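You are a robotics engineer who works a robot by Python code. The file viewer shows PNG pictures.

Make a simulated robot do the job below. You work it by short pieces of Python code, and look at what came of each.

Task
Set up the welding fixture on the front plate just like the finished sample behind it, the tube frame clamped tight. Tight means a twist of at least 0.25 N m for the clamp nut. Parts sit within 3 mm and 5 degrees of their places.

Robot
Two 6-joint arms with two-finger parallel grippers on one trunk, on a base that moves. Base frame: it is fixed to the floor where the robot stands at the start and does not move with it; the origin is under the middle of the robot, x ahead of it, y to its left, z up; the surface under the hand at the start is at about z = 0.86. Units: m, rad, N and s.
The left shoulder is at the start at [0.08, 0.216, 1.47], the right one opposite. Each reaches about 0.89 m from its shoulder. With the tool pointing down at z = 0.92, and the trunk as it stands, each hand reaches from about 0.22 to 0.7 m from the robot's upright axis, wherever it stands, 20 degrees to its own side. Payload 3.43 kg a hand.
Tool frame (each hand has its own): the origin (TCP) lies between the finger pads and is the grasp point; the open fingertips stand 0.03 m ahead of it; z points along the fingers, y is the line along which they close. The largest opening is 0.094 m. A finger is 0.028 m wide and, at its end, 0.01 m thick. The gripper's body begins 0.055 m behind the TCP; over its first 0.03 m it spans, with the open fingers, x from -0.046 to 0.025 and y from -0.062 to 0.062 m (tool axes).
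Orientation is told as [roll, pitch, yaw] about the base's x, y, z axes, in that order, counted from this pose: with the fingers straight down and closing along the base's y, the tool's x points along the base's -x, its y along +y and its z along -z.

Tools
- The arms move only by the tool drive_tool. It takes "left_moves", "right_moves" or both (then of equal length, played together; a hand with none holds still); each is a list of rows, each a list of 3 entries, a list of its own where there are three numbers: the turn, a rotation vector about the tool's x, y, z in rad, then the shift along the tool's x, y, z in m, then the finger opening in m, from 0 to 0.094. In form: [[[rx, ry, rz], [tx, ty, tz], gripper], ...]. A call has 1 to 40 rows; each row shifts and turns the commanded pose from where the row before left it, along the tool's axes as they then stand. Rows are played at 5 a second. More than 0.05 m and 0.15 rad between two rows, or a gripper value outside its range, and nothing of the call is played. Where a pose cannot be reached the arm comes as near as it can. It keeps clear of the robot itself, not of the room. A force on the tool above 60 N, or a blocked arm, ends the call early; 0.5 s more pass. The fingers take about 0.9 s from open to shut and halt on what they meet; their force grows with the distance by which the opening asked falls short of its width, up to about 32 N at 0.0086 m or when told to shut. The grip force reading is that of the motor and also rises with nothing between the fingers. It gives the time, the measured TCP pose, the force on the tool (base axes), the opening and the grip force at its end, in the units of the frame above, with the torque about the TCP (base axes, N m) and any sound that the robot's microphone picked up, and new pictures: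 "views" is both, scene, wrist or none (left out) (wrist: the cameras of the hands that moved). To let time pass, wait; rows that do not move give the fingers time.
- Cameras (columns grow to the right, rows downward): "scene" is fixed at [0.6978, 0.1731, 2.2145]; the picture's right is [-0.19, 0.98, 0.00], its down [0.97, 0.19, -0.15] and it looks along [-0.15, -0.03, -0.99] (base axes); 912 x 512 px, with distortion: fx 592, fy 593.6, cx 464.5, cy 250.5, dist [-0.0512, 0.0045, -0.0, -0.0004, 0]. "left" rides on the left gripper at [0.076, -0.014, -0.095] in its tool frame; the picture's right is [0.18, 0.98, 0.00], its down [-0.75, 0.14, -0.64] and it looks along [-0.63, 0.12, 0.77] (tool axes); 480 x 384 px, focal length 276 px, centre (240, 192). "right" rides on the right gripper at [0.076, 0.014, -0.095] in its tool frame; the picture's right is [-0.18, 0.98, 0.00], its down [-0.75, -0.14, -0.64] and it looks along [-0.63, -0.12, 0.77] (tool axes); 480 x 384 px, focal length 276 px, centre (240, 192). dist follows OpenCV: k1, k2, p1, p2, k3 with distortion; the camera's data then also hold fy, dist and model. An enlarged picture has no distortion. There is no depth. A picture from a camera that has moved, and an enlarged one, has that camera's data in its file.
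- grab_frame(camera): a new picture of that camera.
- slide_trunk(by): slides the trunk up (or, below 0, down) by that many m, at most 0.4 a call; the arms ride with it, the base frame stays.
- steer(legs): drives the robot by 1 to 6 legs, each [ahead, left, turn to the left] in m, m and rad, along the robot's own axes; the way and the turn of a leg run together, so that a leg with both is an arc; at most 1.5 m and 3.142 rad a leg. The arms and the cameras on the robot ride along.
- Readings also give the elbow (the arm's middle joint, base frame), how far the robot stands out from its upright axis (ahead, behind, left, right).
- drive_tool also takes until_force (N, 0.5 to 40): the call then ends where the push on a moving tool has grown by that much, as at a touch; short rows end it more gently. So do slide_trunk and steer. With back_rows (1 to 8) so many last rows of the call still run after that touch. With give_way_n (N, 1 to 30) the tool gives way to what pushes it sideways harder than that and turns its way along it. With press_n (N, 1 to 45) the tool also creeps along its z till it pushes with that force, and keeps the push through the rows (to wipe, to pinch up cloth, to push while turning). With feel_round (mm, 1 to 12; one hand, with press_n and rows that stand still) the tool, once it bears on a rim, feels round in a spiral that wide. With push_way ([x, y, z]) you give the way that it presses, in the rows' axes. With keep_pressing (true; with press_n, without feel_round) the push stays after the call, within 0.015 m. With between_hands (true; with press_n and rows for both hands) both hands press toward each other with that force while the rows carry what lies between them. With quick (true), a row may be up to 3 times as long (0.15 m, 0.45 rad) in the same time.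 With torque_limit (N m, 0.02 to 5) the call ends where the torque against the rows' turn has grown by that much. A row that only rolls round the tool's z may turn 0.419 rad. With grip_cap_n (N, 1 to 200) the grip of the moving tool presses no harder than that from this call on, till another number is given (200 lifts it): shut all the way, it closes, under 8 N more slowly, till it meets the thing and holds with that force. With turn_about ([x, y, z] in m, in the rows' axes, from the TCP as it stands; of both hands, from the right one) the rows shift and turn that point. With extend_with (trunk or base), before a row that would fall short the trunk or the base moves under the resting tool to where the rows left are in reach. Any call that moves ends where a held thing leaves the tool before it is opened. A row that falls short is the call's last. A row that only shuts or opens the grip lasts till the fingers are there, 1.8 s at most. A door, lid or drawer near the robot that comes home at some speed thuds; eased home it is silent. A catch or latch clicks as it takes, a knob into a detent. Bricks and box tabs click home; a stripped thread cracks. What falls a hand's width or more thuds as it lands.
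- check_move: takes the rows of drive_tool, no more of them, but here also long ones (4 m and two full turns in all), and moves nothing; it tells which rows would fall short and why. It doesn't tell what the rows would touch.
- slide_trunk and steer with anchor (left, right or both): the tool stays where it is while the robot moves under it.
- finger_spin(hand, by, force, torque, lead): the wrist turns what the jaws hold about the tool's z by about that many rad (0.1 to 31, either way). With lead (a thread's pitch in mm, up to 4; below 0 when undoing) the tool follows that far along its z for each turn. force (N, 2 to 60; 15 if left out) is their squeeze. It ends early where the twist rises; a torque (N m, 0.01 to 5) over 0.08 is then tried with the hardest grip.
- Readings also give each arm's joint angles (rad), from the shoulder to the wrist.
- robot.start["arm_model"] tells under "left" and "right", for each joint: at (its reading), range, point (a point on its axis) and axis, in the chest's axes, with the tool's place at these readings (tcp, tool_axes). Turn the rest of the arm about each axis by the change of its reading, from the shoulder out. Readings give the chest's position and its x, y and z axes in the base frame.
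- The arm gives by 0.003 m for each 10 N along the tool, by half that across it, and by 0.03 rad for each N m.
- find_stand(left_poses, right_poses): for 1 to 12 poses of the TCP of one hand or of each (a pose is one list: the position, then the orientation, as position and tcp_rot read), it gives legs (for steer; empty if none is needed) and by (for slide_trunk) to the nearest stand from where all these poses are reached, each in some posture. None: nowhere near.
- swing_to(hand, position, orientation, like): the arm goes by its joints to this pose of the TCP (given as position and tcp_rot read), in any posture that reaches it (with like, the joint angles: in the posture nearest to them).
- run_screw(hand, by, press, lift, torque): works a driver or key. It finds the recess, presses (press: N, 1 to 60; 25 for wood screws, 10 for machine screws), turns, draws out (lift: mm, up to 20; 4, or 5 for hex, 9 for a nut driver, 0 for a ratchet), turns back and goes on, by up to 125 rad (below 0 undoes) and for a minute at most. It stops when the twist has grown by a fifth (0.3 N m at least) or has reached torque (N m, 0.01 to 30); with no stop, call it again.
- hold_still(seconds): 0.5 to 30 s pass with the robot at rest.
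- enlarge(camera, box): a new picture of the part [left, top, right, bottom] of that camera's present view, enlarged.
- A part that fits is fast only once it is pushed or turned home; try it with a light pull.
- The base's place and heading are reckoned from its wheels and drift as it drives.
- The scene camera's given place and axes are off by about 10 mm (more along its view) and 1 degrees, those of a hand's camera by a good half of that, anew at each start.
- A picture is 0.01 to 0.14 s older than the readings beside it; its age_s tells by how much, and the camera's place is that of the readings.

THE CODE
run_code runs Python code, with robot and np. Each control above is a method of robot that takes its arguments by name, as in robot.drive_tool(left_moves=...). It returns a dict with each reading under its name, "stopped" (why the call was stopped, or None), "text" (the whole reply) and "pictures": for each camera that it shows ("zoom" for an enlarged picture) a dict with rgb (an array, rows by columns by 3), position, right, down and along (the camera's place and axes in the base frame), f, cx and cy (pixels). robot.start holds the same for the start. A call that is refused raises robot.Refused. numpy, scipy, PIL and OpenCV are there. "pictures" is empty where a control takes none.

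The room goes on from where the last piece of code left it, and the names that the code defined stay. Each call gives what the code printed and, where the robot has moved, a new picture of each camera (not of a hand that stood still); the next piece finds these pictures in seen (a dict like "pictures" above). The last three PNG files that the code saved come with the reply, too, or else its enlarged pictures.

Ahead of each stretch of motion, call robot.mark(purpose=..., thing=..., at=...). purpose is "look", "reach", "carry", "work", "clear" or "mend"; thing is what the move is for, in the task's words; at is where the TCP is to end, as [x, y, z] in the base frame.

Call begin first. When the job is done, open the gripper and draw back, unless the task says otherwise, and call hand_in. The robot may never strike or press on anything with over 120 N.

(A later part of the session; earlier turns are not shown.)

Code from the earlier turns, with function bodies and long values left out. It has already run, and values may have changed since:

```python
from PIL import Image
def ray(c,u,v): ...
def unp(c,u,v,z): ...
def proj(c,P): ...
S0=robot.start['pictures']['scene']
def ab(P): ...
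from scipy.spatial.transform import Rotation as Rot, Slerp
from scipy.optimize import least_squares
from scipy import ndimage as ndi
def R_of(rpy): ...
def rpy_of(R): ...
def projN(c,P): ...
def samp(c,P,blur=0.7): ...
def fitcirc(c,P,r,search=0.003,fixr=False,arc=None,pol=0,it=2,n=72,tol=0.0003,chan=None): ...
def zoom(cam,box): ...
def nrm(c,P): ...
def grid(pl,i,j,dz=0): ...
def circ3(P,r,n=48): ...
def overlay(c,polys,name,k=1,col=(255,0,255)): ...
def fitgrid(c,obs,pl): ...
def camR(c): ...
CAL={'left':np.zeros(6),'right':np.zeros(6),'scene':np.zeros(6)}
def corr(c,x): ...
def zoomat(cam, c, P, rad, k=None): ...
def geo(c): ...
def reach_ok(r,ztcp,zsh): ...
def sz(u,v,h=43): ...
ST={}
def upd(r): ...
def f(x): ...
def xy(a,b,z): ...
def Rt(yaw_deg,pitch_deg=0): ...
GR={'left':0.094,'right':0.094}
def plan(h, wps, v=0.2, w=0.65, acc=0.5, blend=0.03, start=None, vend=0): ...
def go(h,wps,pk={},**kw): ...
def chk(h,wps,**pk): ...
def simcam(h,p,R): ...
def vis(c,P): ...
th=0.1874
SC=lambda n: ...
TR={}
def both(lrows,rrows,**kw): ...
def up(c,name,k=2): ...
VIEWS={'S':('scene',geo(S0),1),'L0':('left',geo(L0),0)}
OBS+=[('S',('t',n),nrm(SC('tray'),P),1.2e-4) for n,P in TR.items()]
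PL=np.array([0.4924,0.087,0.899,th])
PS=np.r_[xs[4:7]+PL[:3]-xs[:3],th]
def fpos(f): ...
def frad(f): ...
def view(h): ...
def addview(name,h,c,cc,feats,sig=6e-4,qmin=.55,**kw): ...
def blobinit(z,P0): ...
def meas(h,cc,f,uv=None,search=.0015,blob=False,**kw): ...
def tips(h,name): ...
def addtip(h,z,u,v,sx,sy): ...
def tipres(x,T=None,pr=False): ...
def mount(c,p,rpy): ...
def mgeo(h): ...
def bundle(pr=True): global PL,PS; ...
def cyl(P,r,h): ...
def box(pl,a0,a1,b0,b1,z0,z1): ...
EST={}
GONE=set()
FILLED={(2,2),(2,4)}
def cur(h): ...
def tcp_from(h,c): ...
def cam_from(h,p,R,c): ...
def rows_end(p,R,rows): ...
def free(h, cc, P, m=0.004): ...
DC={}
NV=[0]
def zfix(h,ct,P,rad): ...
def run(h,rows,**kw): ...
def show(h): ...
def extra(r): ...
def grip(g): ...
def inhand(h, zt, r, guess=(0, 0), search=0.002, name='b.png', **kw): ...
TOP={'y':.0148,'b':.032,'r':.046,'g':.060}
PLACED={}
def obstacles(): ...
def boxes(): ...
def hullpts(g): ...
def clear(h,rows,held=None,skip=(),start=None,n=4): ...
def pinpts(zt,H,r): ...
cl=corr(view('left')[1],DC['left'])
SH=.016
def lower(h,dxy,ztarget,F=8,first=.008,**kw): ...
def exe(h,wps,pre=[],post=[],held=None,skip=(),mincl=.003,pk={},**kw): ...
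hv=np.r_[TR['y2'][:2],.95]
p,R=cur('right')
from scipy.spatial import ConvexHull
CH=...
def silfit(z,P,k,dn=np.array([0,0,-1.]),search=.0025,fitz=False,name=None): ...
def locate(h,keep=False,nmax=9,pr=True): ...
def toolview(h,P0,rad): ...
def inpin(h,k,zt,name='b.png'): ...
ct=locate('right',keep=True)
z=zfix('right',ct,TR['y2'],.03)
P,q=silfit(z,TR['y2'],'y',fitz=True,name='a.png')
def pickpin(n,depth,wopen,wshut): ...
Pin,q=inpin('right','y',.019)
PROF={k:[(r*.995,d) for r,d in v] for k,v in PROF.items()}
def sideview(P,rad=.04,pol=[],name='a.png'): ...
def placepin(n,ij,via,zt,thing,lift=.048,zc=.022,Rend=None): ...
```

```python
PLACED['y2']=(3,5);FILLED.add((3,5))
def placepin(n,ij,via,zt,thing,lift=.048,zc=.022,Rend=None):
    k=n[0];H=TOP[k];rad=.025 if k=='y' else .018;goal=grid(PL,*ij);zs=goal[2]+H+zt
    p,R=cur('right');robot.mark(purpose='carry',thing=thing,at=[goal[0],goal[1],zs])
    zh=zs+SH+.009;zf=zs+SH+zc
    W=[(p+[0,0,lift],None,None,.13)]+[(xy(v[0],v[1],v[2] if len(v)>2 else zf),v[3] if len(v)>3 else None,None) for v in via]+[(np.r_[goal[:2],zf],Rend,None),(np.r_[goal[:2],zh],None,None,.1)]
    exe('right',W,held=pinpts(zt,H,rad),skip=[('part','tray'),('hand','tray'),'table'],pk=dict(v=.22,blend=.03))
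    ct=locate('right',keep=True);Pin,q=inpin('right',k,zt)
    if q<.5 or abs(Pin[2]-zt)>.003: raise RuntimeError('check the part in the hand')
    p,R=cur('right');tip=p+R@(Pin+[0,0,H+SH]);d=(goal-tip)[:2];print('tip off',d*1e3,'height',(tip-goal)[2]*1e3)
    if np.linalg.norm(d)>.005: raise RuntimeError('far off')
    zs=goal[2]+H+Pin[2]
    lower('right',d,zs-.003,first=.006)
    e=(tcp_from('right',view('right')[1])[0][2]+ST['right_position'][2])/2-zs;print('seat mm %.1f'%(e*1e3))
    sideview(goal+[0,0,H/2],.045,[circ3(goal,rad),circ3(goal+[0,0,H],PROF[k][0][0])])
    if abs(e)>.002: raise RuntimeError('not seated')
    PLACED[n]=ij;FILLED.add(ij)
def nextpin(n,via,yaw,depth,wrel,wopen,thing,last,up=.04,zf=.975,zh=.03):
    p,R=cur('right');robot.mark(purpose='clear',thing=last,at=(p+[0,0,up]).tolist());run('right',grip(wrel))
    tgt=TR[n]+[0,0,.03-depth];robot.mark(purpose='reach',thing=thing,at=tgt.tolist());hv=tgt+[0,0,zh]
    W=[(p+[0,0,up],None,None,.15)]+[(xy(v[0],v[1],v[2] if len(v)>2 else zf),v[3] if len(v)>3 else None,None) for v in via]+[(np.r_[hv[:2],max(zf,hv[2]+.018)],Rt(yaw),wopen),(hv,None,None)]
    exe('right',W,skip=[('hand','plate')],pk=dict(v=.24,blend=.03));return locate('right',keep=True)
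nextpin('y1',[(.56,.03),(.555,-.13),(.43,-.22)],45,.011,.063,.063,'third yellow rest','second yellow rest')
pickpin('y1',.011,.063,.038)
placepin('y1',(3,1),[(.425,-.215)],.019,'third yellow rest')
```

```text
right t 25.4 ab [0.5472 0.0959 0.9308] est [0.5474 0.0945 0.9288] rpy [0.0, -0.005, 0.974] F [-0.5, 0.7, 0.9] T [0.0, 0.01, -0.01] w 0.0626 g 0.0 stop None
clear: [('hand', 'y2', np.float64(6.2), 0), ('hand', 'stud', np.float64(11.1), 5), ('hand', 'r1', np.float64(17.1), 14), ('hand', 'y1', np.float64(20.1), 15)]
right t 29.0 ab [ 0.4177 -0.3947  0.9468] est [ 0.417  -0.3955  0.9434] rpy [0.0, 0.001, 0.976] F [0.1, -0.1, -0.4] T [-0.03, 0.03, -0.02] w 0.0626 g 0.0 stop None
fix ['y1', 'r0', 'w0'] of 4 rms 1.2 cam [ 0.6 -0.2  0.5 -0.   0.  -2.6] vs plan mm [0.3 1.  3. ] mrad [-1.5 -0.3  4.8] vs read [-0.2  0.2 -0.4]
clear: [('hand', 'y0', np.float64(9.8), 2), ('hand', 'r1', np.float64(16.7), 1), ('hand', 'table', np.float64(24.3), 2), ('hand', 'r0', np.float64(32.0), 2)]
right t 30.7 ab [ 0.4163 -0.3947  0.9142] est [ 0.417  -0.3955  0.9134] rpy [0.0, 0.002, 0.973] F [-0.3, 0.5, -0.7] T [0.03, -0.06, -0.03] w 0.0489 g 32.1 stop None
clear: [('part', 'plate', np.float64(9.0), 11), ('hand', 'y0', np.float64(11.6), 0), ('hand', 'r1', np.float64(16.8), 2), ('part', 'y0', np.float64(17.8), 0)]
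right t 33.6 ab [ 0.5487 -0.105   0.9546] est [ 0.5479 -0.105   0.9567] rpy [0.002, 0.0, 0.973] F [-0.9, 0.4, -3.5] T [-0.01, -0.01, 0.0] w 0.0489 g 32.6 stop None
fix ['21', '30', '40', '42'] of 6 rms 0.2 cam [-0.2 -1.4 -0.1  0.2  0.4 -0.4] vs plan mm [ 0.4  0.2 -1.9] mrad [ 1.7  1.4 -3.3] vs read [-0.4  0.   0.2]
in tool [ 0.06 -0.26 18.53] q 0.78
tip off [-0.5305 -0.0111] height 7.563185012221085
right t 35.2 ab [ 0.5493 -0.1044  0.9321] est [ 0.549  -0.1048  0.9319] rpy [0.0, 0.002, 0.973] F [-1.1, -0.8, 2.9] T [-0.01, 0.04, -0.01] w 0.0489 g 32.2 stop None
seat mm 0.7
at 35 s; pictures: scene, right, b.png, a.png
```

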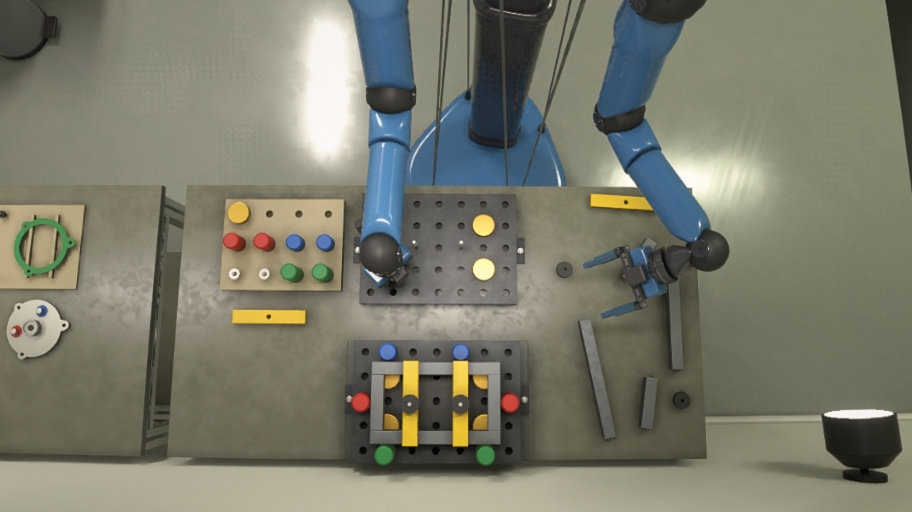

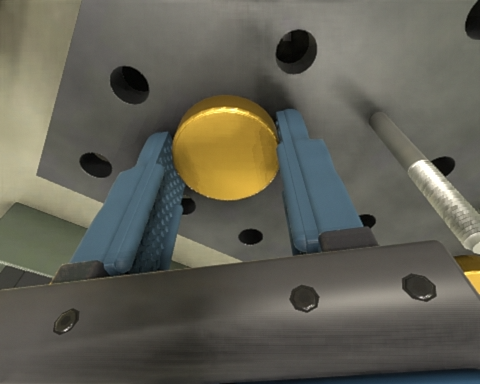

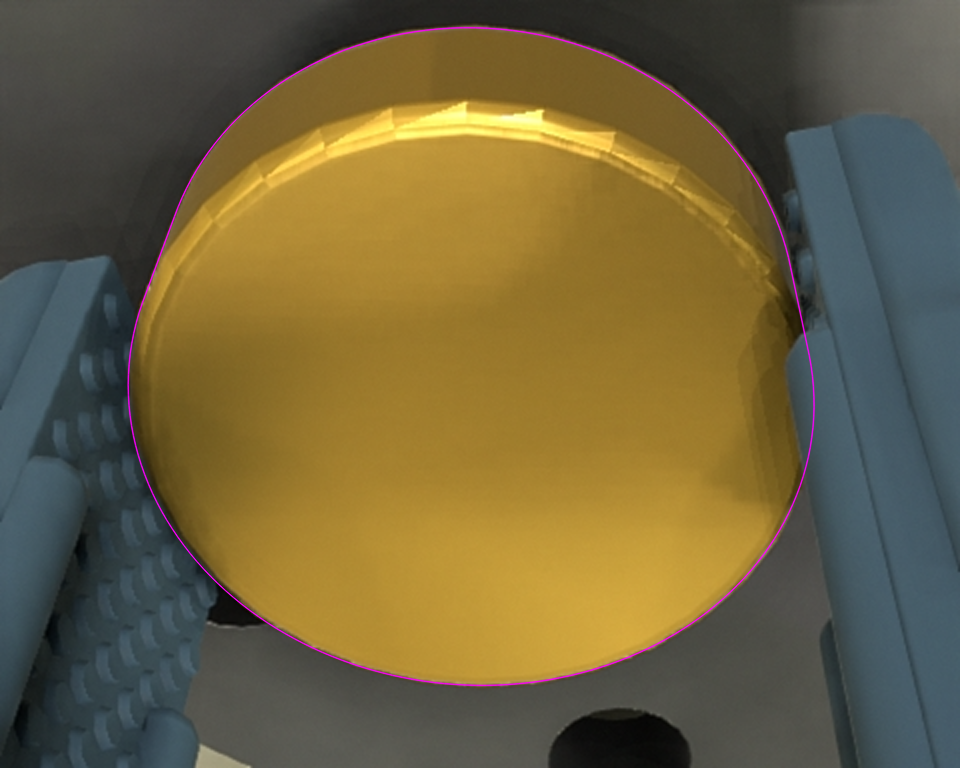

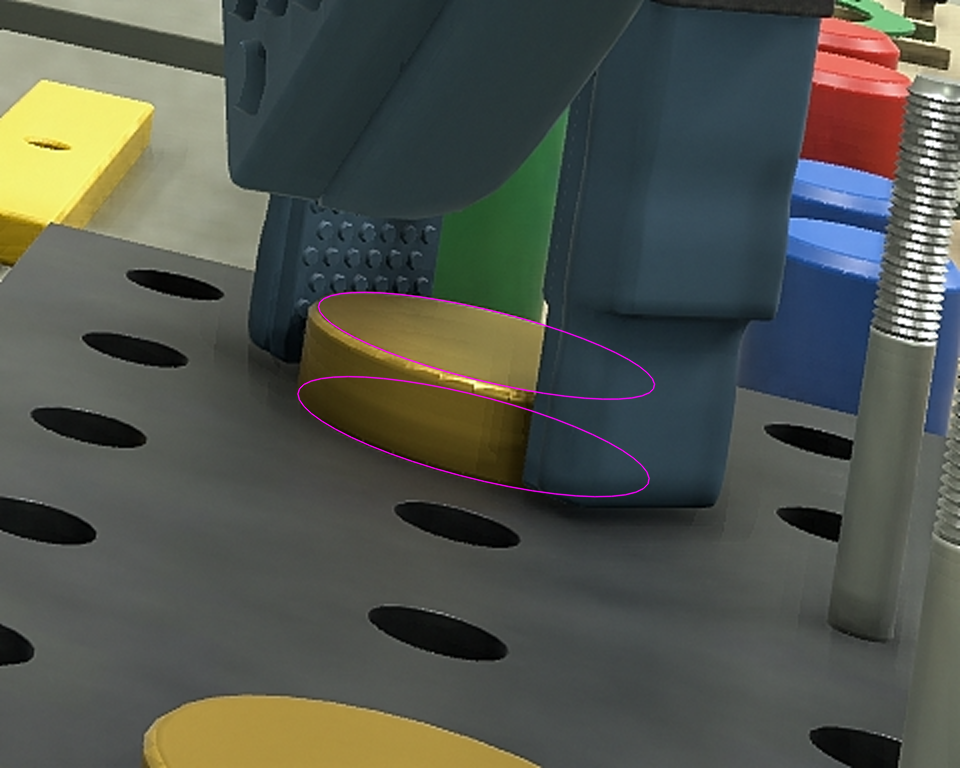

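```python
nextpin('y0',[(.44,-.27,.982)],45,.011,.063,.063,'fourth yellow rest','third yellow rest')
pickpin('y0',.011,.063,.038)
placepin('y0',(1,1),[(.42,-.24)],.019,'fourth yellow rest')
bundle()
```

```text
right t 36.9 ab [ 0.5498 -0.1044  0.9318] est [ 0.549  -0.1048  0.9319] rpy [0.002, 0.002, 0.973] F [0.6, -0.3, 0.5] T [0.02, 0.03, -0.02] w 0.0629 g 0.1 stop None
clear: [('hand', 'y1', np.float64(5.8), 0), ('hand', 'r0', np.float64(17.3), 11), ('hand', 'stud', np.float64(17.9), 0), ('hand', 'y0', np.float64(20.1), 12)]
right t 39.9 ab [ 0.4164 -0.4634  0.9409] est [ 0.4167 -0.4634  0.9434] rpy [0.0, 0.002, 0.975] F [-0.4, -0.3, -0.3] T [-0.01, 0.02, -0.01] w 0.0629 g 0.1 stop None
fix ['y0'] of 1 rms 0.1 cam [ 0.6 -0.3 -0.   0.2  0.3  0.1] vs plan mm [ 0.1  0.1 -2.9] mrad [-0.2  3.6  2.7] vs read [ 0.4  0.1 -0.3]
clear: [('hand', 'r0', np.float64(17.3), 0), ('hand', 'table', np.float64(24.3), 2), ('hand', 'r1', np.float64(53.1), 2), ('hand', 'w0', np.float64(84.6), 2)]
right t 41.4 ab [ 0.4179 -0.4632  0.9136] est [ 0.4167 -0.4634  0.9134] rpy [0.001, 0.003, 0.974] F [-0.2, 0.2, 0.2] T [-0.04, 0.0, -0.01] w 0.0491 g 31.5 stop None
clear: [('part', 'plate', np.float64(9.0), 12), ('hand', 'r0', np.float64(17.6), 2), ('hand', 'r1', np.float64(18.0), 4), ('part', 'r1', np.float64(26.8), 4)]
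right t 44.4 ab [ 0.4498 -0.1063  0.9561] est [ 0.4479 -0.1047  0.9567] rpy [0.003, 0.003, 0.974] F [0.2, -1.2, -3.2] T [0.0, -0.01, 0.01] w 0.049 g 31.9 stop None
fix ['01', '10', '02', '20', '03', '04'] of 7 rms 0.2 cam [-0.6 -0.6  0.   0.1  1.1 -1.3] vs plan mm [ 0.5 -1.3 -0.2] mrad [ 1.4  0.4 -1.3] vs read [-1.7 -0.1  0.4]
in tool [-0.37 -0.27 19.56] q 0.78
tip off [-0.7032  1.0363] height 8.233829728532594
right t 46.0 ab [ 0.4477 -0.1062  0.9322] est [ 0.4476 -0.1049  0.9292] rpy [0.001, 0.003, 0.974] F [1.8, 0.1, 2.2] T [-0.03, 0.09, 0.03] w 0.049 g 32.4 stop None
seat mm 0.1
rms 0.37674184155518203 worst [(1.3, ('S', ('h', 3, 6))), (1.4, ('S', ('h', 3, 4))), (1.5, ('S', ('h', 4, 6)))]
scene [ 1.4  1.1  5.7 10.6  9.6  2.9] sd [1.9 1.4 0.7 1.  1.4 1. ]
left [ 1.6 -4.  -1.3 -0.9 -5.4 -2.9] sd [0.3 0.4 0.7 1.6 1.6 1.3]
right [ 6.2  0.7 11.1 -2.9 -1.8  3.5] sd [0.2 0.4 0.8 1.2 1.1 1. ]
plate [490.6  88.2 898.8 184.4] sd [0.5 0.4 0.7 1. ]
sample [815.1 148.6 948.6 184.3] sd [0.5 0.5 0.7 1.1]
odo [2.2 0.1 3.2] sd [1.1 1.3 2. ]
{'y0': [416.9, -463.4, 894.6], 'y1': [417.3, -395.4, 894.7], 'y2': [417.4, -327.5, 894.7], 'y3': [417.6, -259.6, 894.7], 'r0': [486.9, -463.8, 926.9], 'r1': [487.2, -395.7, 926.9], 'b0': [487.4, -327.6, 913.2], 'b1': [487.6, -259.7, 913.2], 'g0': [557.5, -327.6, 941.9], 'g1': [557.8, -259.7, 941.9], 'w0': [557.2, -463.8, 893.1], 'w1': [557.4, -395.9, 893.1]} sd y3 [0.5 0.4 0.8]
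{'L0': [-0.0, 0.6, -0.5, 0.1, -0.2, -0.5], 'R2': [-0.3, 0.1, 0.6, 0.2, -1.0, 0.1], 'L2': [-0.3, -0.1, 0.0, -0.4, -0.2, 0.2], 'R1': [0.1, -0.1, -0.1, 0.1, 0.2, -0.0], 'r1': [-0.7, 0.1, -0.2, 0.0, -0.7, 0.4], 'r2': [0.2, 0.7, 0.6, -0.5, -0.0, 0.7], 'r3': [1.1, 0.1, -0.4, -0.3, 1.2, 0.6], 'r4': [0.5, -0.0, 0.5, 0.0, -0.2, -0.3], 'r5': [-0.2, -1.1, -0.3, 0.4, 0.1, -0.2], 'r6': [-0.6, -0.3, -0.2, 0.2, 0.4, -1.2]}
at 46 s; pictures: scene, right, b.png, a.png
```

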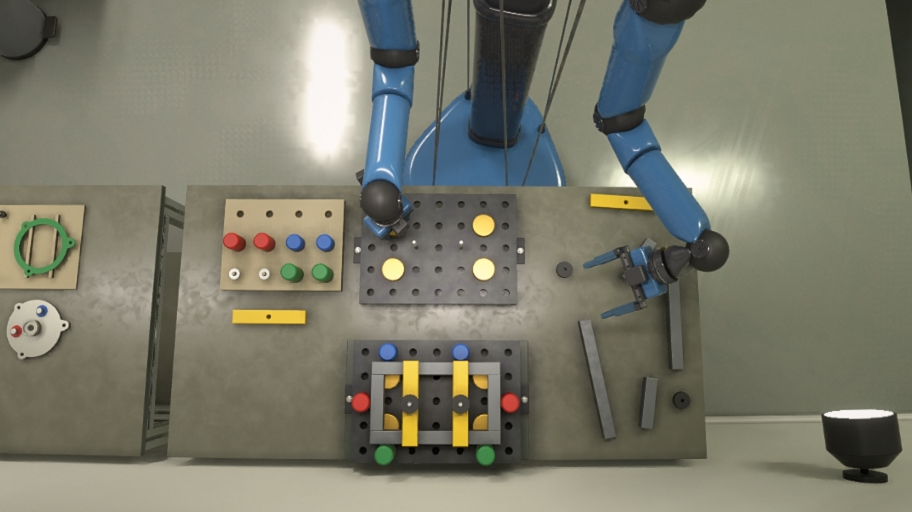

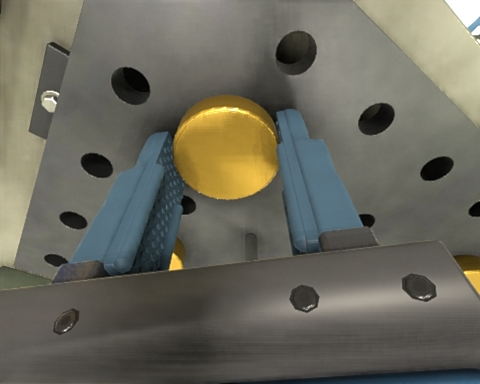

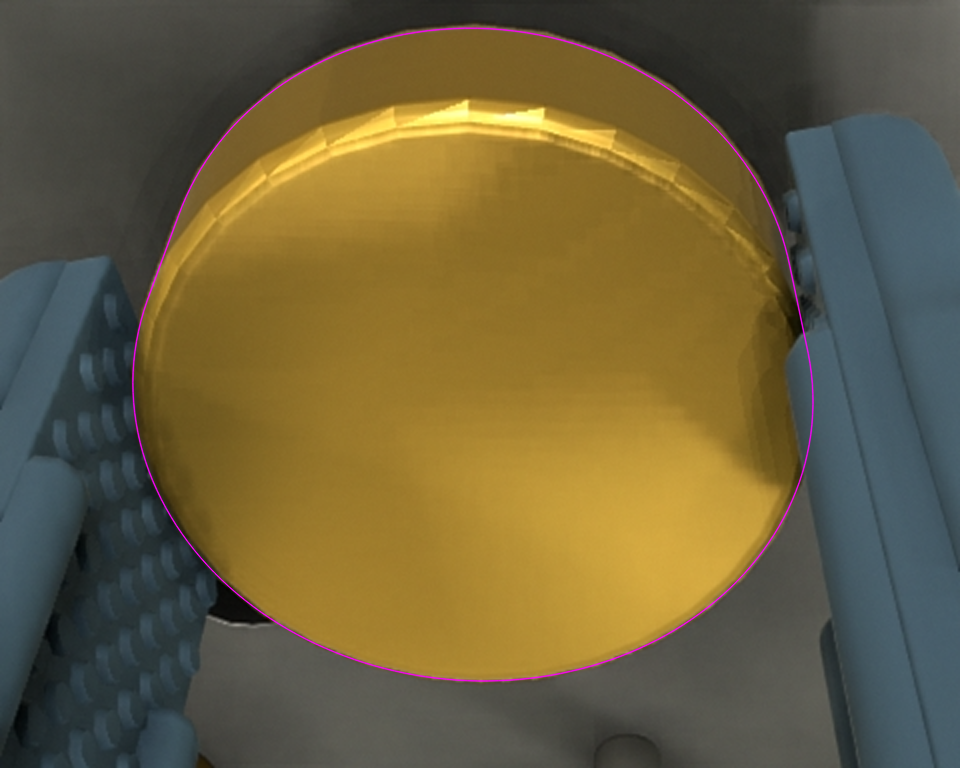

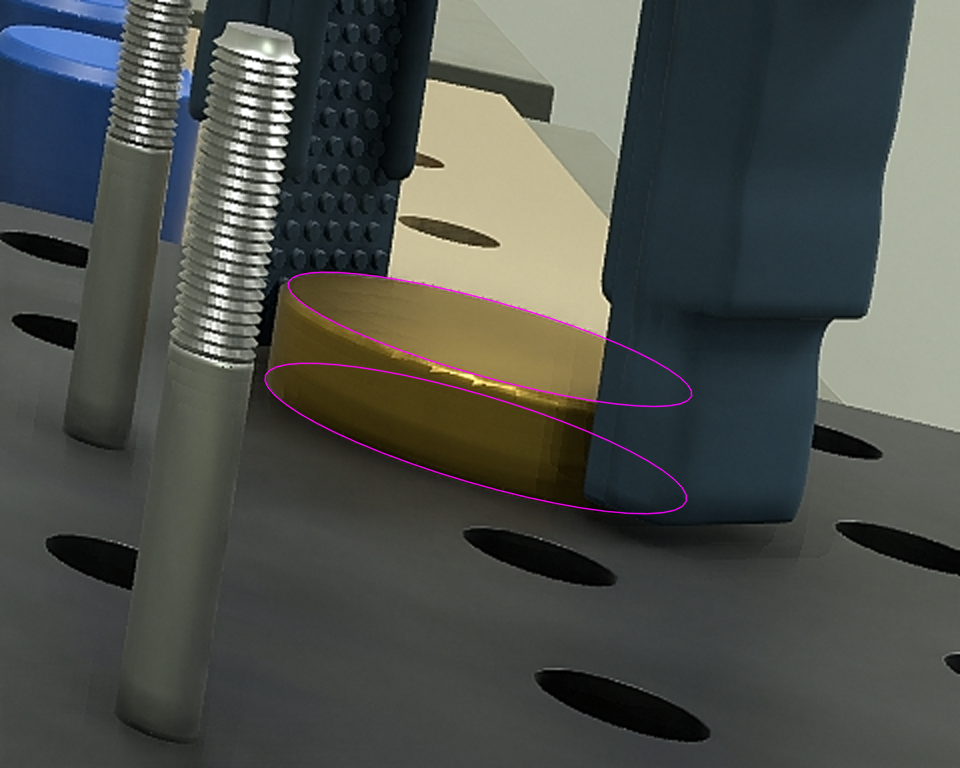

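```python
def fitrect(cs,c0,ang,hl,hw,z,search=.002,sides=(0,1,2,3),pol=0,chan=None,skipf=None,it=3,fix=False):
    # rectangle in plane z; long axis at angle ang. returns centre,ang,hl,hw,quality
    x=np.array([c0[0],c0[1],ang,hl,hw]);cs=cs if isinstance(cs,list) else [cs]
    def frame(x): return np.array([np.cos(x[2]),np.sin(x[2]),0]),np.array([-np.sin(x[2]),np.cos(x[2]),0]),np.array([x[0],x[1],z])
    for k in range(it):
        u,v,c=frame(x);E=[];s=search if k==0 else .0009
        for sd in sides:
            if sd<2: n=v*(1-2*sd);B=c+n*x[4]+u*np.linspace(-x[3]+.003,x[3]-.003,40)[:,None]
            else: n=u*(5-2*sd);B=c+n*x[3]+v*np.linspace(-x[4]+.003,x[4]-.003,12)[:,None]
            rr=np.arange(-s,s,.00005)
            for b in B:
                if skipf and skipf(b): continue
                for cam in cs:
                    uv=projN(cam,b);H,W=cam['rgb'].shape[:2]
                    if not(6<uv[0]<W-6 and 6<uv[1]<H-6): continue
                    I=samp(cam,b+n*rr[:,None])
                    if chan: I=chan(I)[:,None]
                    G=ndi.gaussian_filter1d(I,3,axis=0,order=1);g=np.linalg.norm(G,axis=1) if pol==0 else pol*G.mean(1);j=g.argmax()
                    if 1<j<len(rr)-2: E.append((sd,b+n*rr[j]))
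                    break
        SD=np.array([e[0] for e in E]);Q=np.array([e[1] for e in E])
        def f(y):
            u,v,c=frame(y);d=Q-c
            return np.r_[np.where(SD<2,(d@v)*(1-2*SD)-y[4],(d@u)*(5-2*SD)-y[3])/2e-4,(y[3:]-[hl,hw])/(1e-5 if fix else .01),(y[:3]-x[:3])/.05]
        so=least_squares(f,x,x_scale=1e-3,loss='cauchy');x=so.x
    return x,(np.abs(so.fun[:-5])<2).mean()
def rect3(x,z):
    u=np.array([np.cos(x[2]),np.sin(x[2]),0]);v=np.array([-u[1],u[0],0]);c=np.array([x[0],x[1],z])
    return np.array([c+u*x[3]*i+v*x[4]*j for i,j in[(1,1),(1,-1),(-1,-1),(-1,1),(1,1)]])
def inplate(pl,P):
    d=np.array(P)[:2]-pl[:2];return np.array([d[0]*np.cos(pl[3])+d[1]*np.sin(pl[3]),-d[0]*np.sin(pl[3])+d[1]*np.cos(pl[3])])
def gp(a,b,dz=0,pl=None): return grid(PL if pl is None else pl,2+a/.05,3+b/.05,dz)
cs=[SC('sampA'),SC('sampB')];pol=[]
for n,(a,b,an,hl,hw,dz) in dict(front=(-.0685,0,90,.131,.0125,.039),back=(.0685,0,90,.131,.0125,.039),right=(0,-.1185,0,.056,.0125,.039),left=(0,.1185,0,.056,.0125,.039),s1=(0,-.05,0,.083,.015,.049),s2=(0,.05,0,.083,.015,.049)).items():
    x,q=fitrect(cs,gp(a,b,pl=PS),PS[3]+np.radians(an),hl,hw,PS[2]+dz);pol.append(rect3(x,PS[2]+dz))
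    print(n,(inplate(PS,x)*1e3).round(1),round(np.degrees(x[2]-PS[3]),2),(x[3:]*2e3).round(1),round(q,2))
overlay(cs[0],pol,'a.png',2);overlay(cs[1],pol,'b.png',2)
ZT=PL[2]-.04;LOOSE={};ims=[]
for n,(zn,e0,e1,hl,hw,dz) in dict(long1=('long1',(586,320),(609,438),.131,.0125,.025),long2=('long2',(671.5,254),(677,368),.131,.0125,.025),short1=('short1',(651,241),(627,279),.056,.0125,.025),short2=('nut2',(651.5,378),(647.5,428),.056,.0125,.025),strapL=('strapL',(591,201),(661,204),.083,.015,.01),strapR=('strapR',(233,316.5),(305,317),.083,.015,.01)).items():
    S1=corr(S0,CAL['scene']);A=unp(S1,*e0,ZT+dz);B=unp(S1,*e1,ZT+dz)
    x,q=fitrect(SC(zn),(A+B)/2,np.arctan2(*(B-A)[1::-1]),hl,hw,ZT+dz,search=.003,pol=-1);LOOSE[n]=x
    print(n,ab([x[0],x[1],0])[:2],round(np.degrees(x[2]-th),2),(x[3:]*2e3).round(1),round(q,2))
    overlay(SC(zn),[rect3(x,ZT+dz)],'c.png');ims.append(np.array(Image.open('c.png'))[:,200:712])
Image.fromarray(np.vstack([np.hstack(ims[:3]),np.hstack(ims[3:])])).save('c.png')
```

```text
front [-68.1   0.2] 89.98 [260.   24.4] 0.87
back [68.   0.1] 89.99 [260.9  24.8] 0.88
right [   0.4 -117.9] -0.08 [110.3  24.6] 1.0
left [  0.4 118.3] 0.05 [110.2  24.5] 1.0
s1 [  0.1 -50. ] 0.0 [166.3  30.1] 0.87
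s2 [-0.  50.2] -0.01 [166.3  30. ] 0.94
long1 [0.7864 0.3473] 10.9 [260.5  24.4] 0.99
long2 [0.6378 0.5282] -0.19 [260.5  24.6] 0.95
short1 [0.5228 0.452 ] -35.28 [109.3  24.5] 0.99
short2 [0.8408 0.4606] -8.52 [109.8  24.6] 0.99
strapL [0.3847 0.4313] 86.53 [166.1  29.8] 1.0
strapR [ 0.6515 -0.3884] 89.88 [165.1  30. ] 0.97
at 46 s; pictures: a.png, b.png, c.png
```

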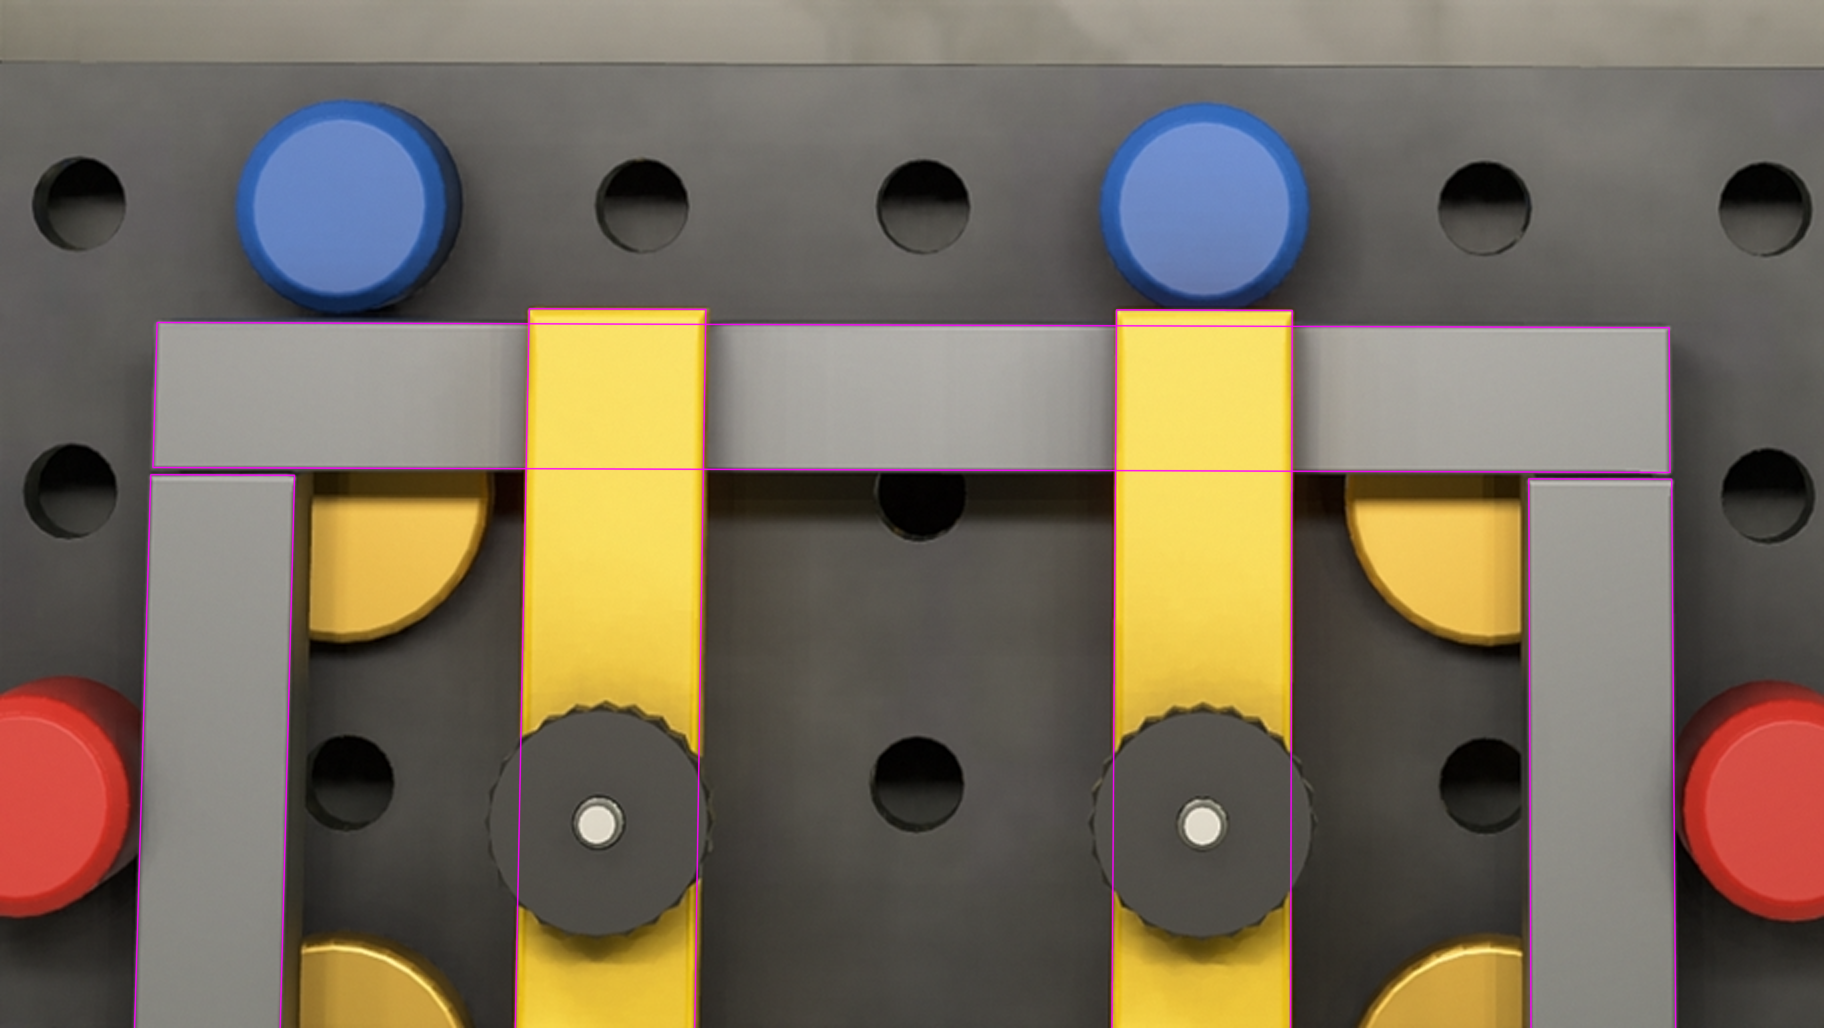

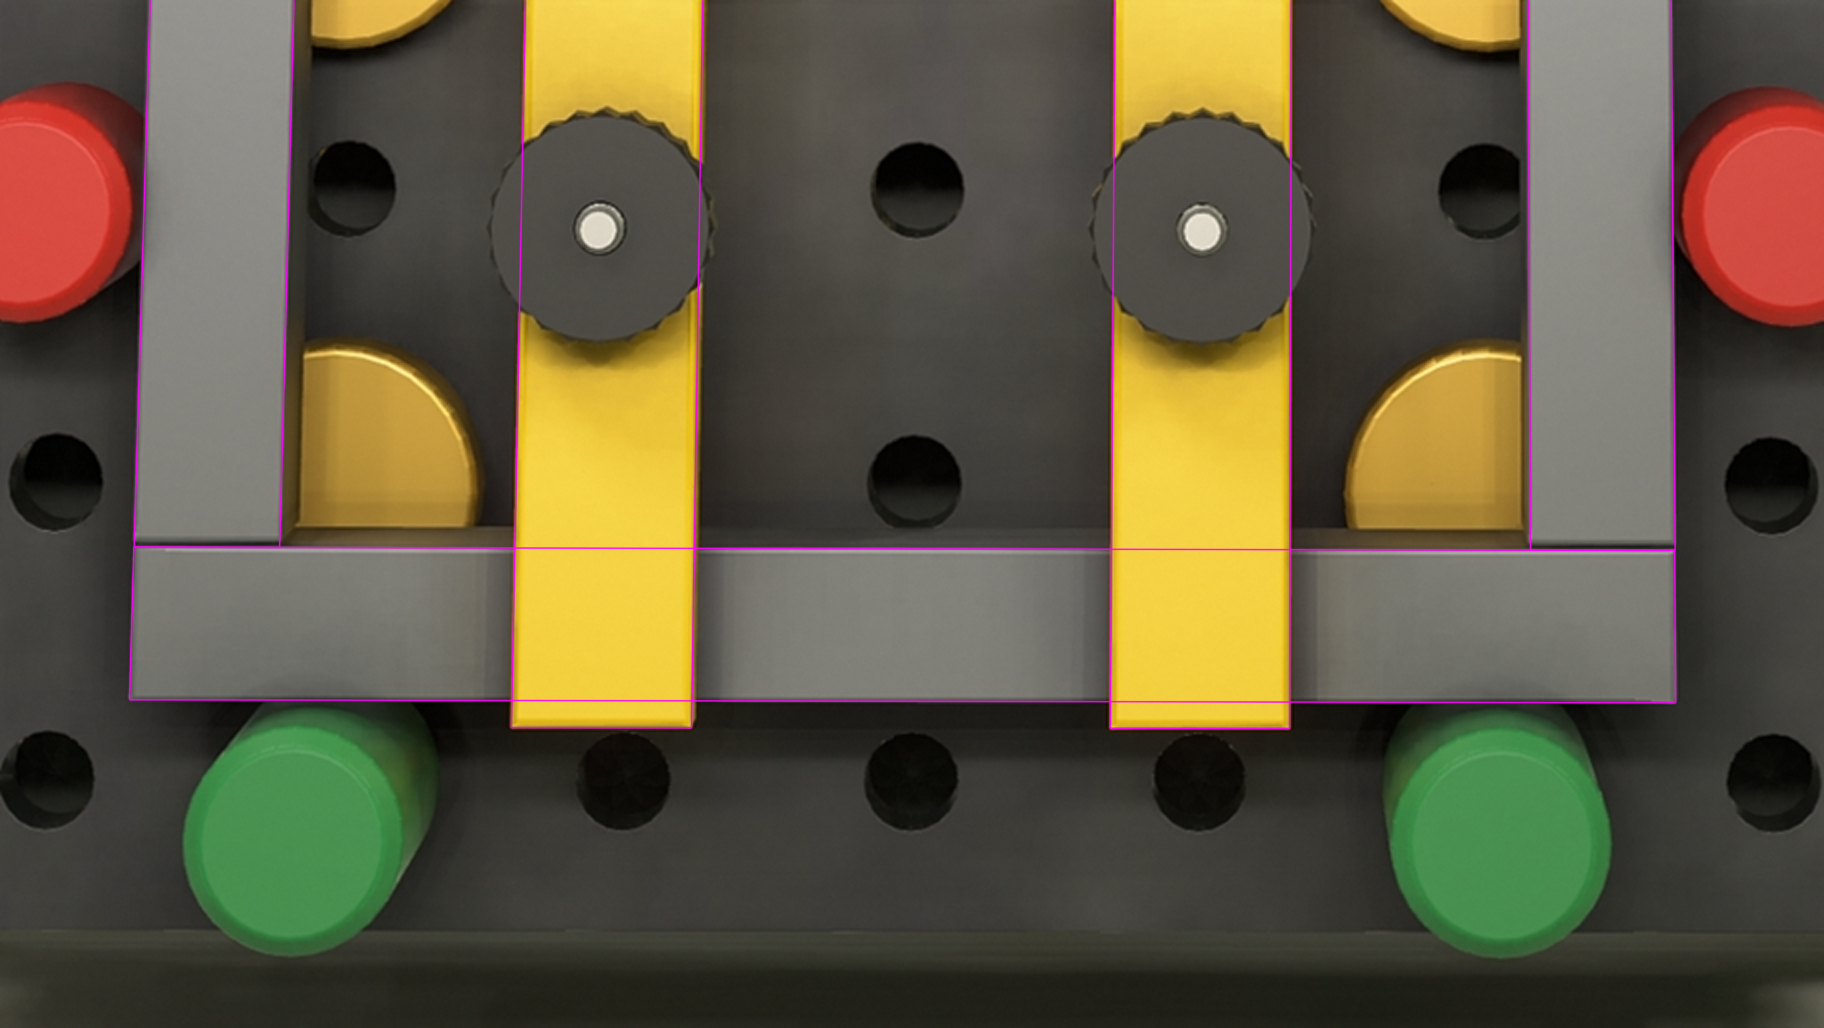

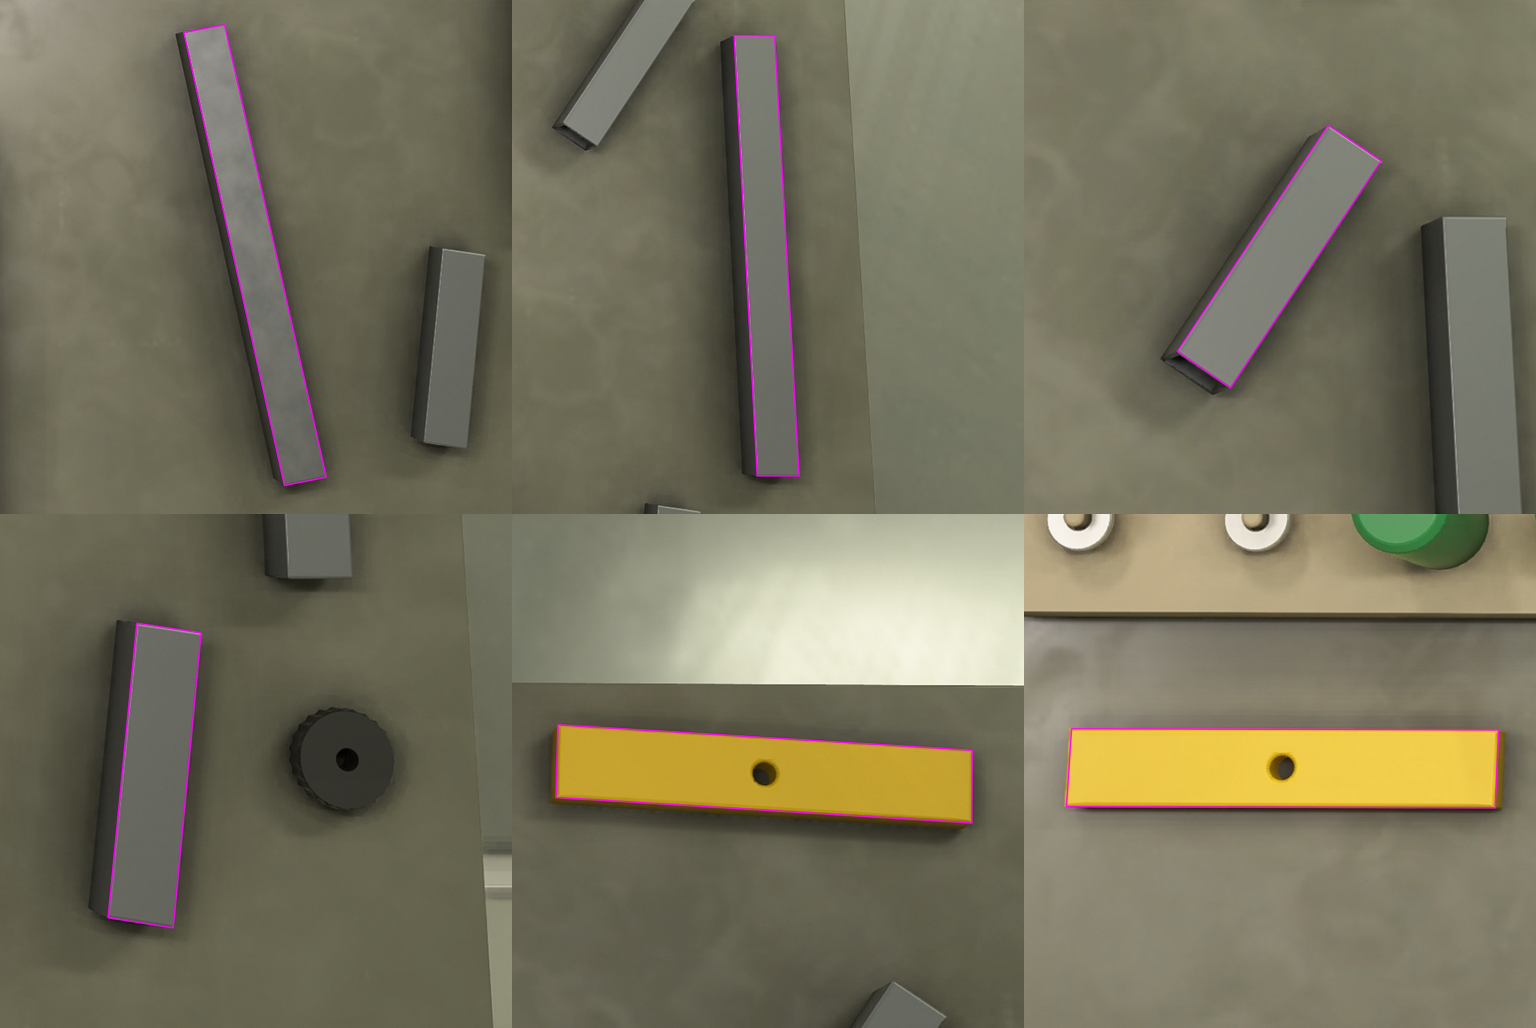

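```python
nextpin('b1',[],10,.022,.063,.050,'blue stop pin','fourth yellow rest',up=.045,zf=.98)
pickpin('b1',.022,.050,.024)
placepin('b1',(0,4),[(.40,-.12)],.008,'blue stop pin',lift=.052,zc=.024)
```

```text
right t 47.2 ab [ 0.448  -0.1063  0.9319] est [ 0.4476 -0.1049  0.9292] rpy [0.001, 0.003, 0.974] F [0.2, -0.2, -0.3] T [-0.01, -0.01, -0.02] w 0.0628 g 0.1 stop None
clear: [('hand', 'y0', np.float64(6.2), 0), ('hand', 'b1', np.float64(10.6), 8), ('hand', 'b0', np.float64(16.0), 8), ('hand', 'stud', np.float64(25.5), 0)]
right t 49.5 ab [ 0.4865 -0.2584  0.9518] est [ 0.4876 -0.2597  0.9512] rpy [-0.002, -0.005, 0.363] F [0.2, -0.1, 0.2] T [0.03, -0.01, -0.05] w 0.0508 g 0.1 stop None
fix ['b1', 'b0', '10', '20'] of 5 rms 0.5 cam [ 1.4 -0.2 -0.3  0.5  1.  -0.9] vs plan mm [-1.   0.9  1. ] mrad [-2.2 -5.3  1.9] vs read [ 0.4 -0.1  0.4]
clear: [('hand', 'b0', np.float64(8.1), 2), ('hand', 'table', np.float64(32.0), 2), ('hand', 'g0', np.float64(34.9), 2), ('hand', 'g1', np.float64(35.0), 2)]
right t 51.1 ab [ 0.4871 -0.2597  0.9215] est [ 0.4876 -0.2597  0.9212] rpy [-0.002, -0.003, 0.363] F [0.2, -0.3, 0.4] T [-0.01, 0.0, 0.0] w 0.0354 g 31.3 stop None
clear: [('part', 'plate', np.float64(9.0), 11), ('part', 'y0', np.float64(15.2), 6), ('hand', 'b0', np.float64(15.6), 0), ('hand', 'y3', np.float64(29.5), 11)]
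right t 54.0 ab [0.3995 0.0466 0.9662] est [0.3986 0.0455 0.9638] rpy [-0.002, -0.003, 0.363] F [0.8, -0.5, -0.5] T [-0.01, 0.04, 0.0] w 0.0353 g 32.2 stop None
fix ['05', '03', '06', '02', '16', '12', '21'] of 9 rms 0.2 cam [ 0.3 -0.1 -0.3 -0.  -1.   0.4] vs plan mm [ 0.7 -0.2  1.5] mrad [ 1.8 -0.1 -0.5] vs read [ 0.  -1.4 -1. ]
in tool [ 0.39 -0.2   8.34] q 0.62
tip off [-0.7164  0.5658] height 10.116209199071635
right t 55.9 ab [0.3995 0.0469 0.9389] est [0.3989 0.0462 0.9394] rpy [-0.002, -0.005, 0.363] F [1.2, -1.0, 1.3] T [0.01, -0.03, 0.01] w 0.0353 g 32.0 stop stopped in row 6 (right hand): the force on the tool changed by as much as was asked; the commanded pose now lies on the row's line, as far along as the tool got
  >> stopped in row 6 (right hand): the force on the tool changed by as much as was asked; the commanded pose now lies on the row's line, as far along as the tool got
seat mm 0.3
at 56 s; pictures: scene, right, b.png, a.png
```

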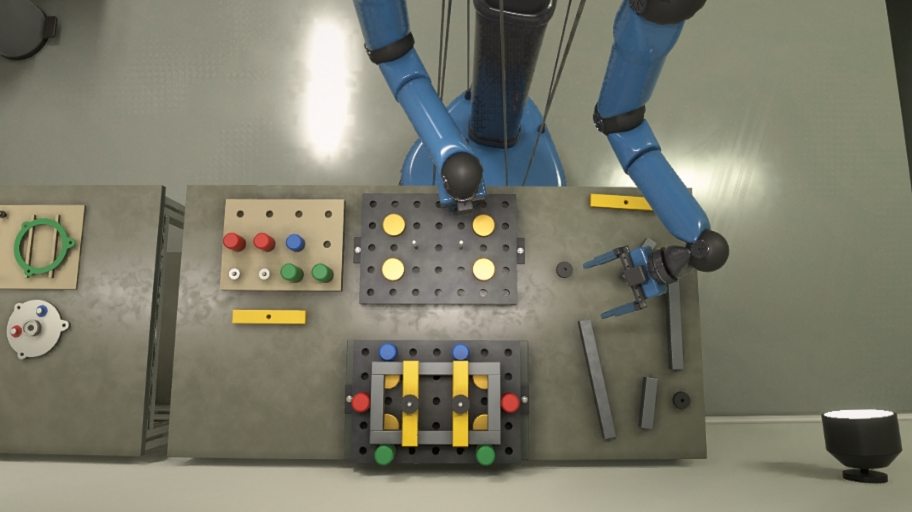

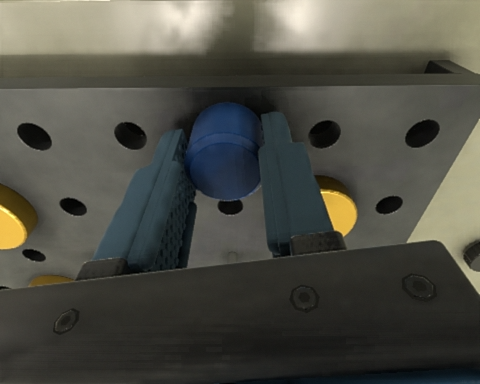

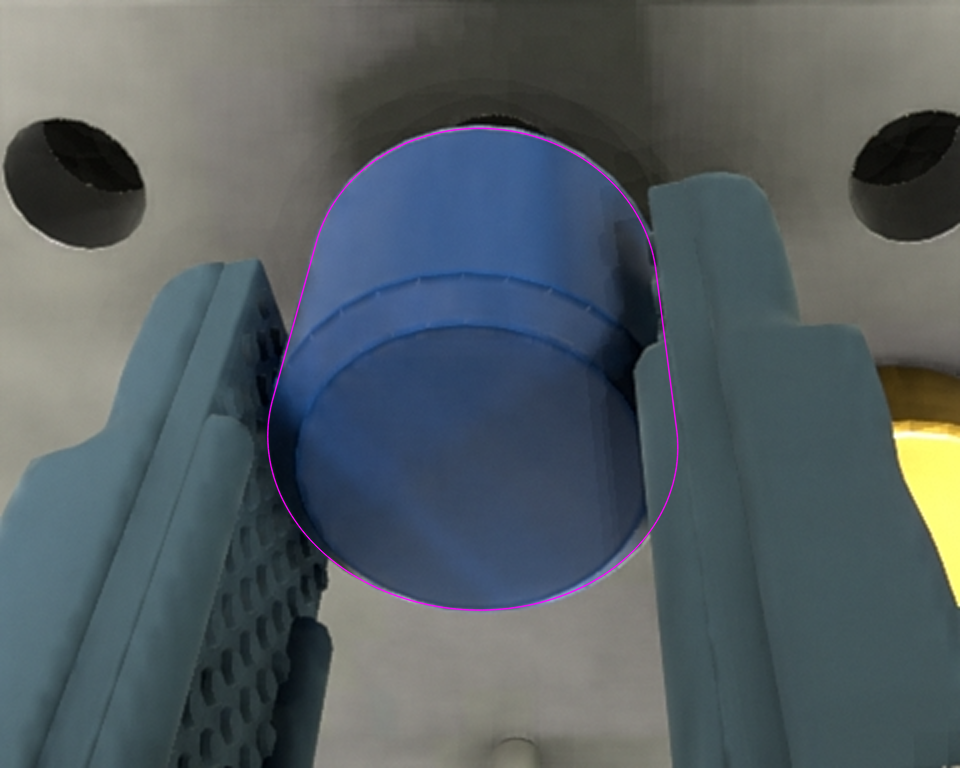

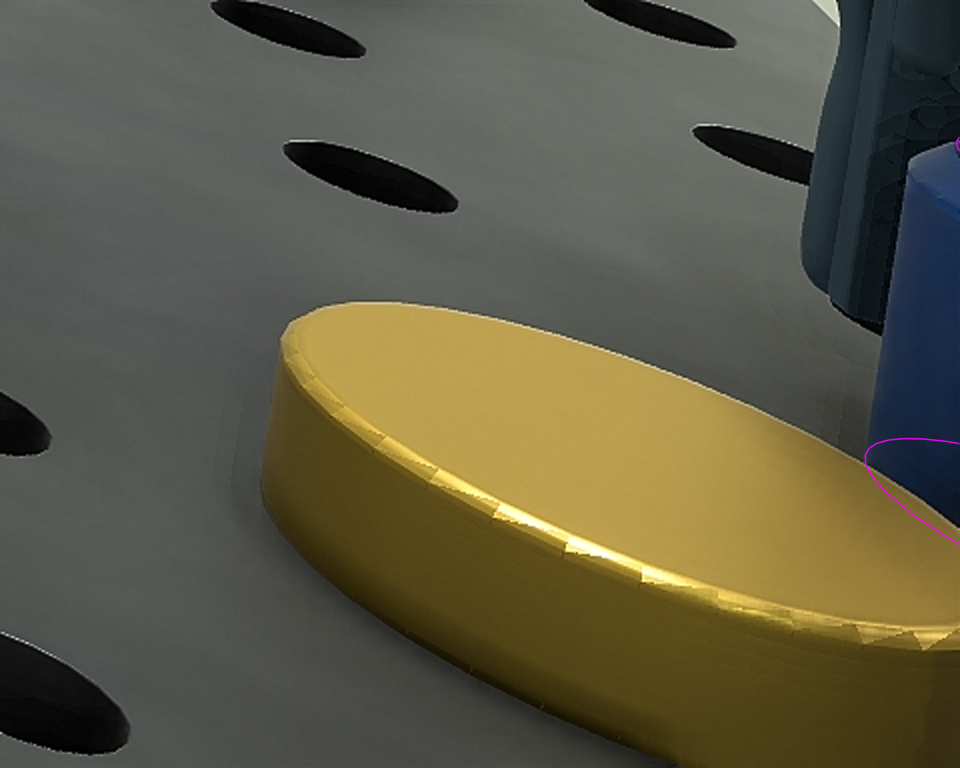

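```python
nextpin('b0',[(.41,-.12)],10,.022,.050,.050,'second blue stop pin','blue stop pin',up=.042,zf=.98)
pickpin('b0',.022,.050,.024)
placepin('b0',(0,1),[],.008,'second blue stop pin',lift=.052,zc=.024)
```

```text
right t 56.7 ab [0.3995 0.0469 0.9385] est [0.3989 0.0462 0.9394] rpy [-0.002, -0.005, 0.363] F [-0.5, -0.3, 0.2] T [-0.01, -0.04, 0.01] w 0.0504 g 0.1 stop None
clear: [('hand', 'b1', np.float64(6.4), 1), ('hand', 'b0', np.float64(10.6), 12), ('hand', 'r1', np.float64(14.1), 12), ('hand', 'y3', np.float64(18.8), 0)]
right t 59.8 ab [ 0.4869 -0.3264  0.9499] est [ 0.4874 -0.3276  0.9512] rpy [-0.003, 0.004, 0.362] F [0.0, 0.1, 0.0] T [0.0, 0.0, 0.0] w 0.0504 g 0.0 stop None
fix ['b0', 'r1'] of 3 rms 0.5 cam [-0.1 -0.5  0.6  0.1 -0.   0.7] vs plan mm [-0.4  0.9 -0.8] mrad [-0.9  3.9  1.5] vs read [ 0.3 -0.1  0.5]
clear: [('hand', 'r1', np.float64(8.1), 2), ('hand', 'table', np.float64(32.2), 2), ('hand', 'g0', np.float64(34.5), 2), ('hand', 'g1', np.float64(38.2), 2)]
right t 61.6 ab [ 0.4874 -0.3278  0.9199] est [ 0.4874 -0.3276  0.9212] rpy [-0.003, 0.004, 0.362] F [-0.2, -0.2, -0.2] T [-0.02, -0.03, -0.03] w 0.0354 g 32.2 stop None
clear: [('part', 'plate', np.float64(9.0), 9), ('part', 'y0', np.float64(13.3), 9), ('hand', 'r1', np.float64(15.1), 0), ('hand', 'y0', np.float64(23.9), 9)]
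right t 64.0 ab [ 0.3982 -0.1054  0.9636] est [ 0.3981 -0.1045  0.9638] rpy [-0.001, 0.004, 0.362] F [-0.5, -0.3, -1.1] T [0.02, -0.01, 0.05] w 0.0352 g 32.1 stop None
fix ['02', '00', '03', '13', '21', '14'] of 7 rms 0.2 cam [-0.2 -0.7 -0.6 -0.2  0.2 -0.9] vs plan mm [ 0.8 -0.9  0.8] mrad [-0.3  0.1 -1.2] vs read [0.5 0.  1. ]
in tool [ 0.41 -0.07  7.36] q 0.59
tip off [-0.1965  1.1948] height 10.477828983245896
right t 65.9 ab [ 0.3983 -0.1042  0.9399] est [ 0.3984 -0.1041  0.9394] rpy [-0.001, 0.006, 0.362] F [-1.3, 0.2, 0.1] T [-0.01, -0.02, 0.0] w 0.0352 g 32.0 stop stopped in row 6 (right hand): the force on the tool changed by as much as was asked; the commanded pose now lies on the row's line, as far along as the tool got
  >> stopped in row 6 (right hand): the force on the tool changed by as much as was asked; the commanded pose now lies on the row's line, as far along as the tool got
seat mm 1.3
at 66 s; pictures: scene, right, b.png, a.png
```

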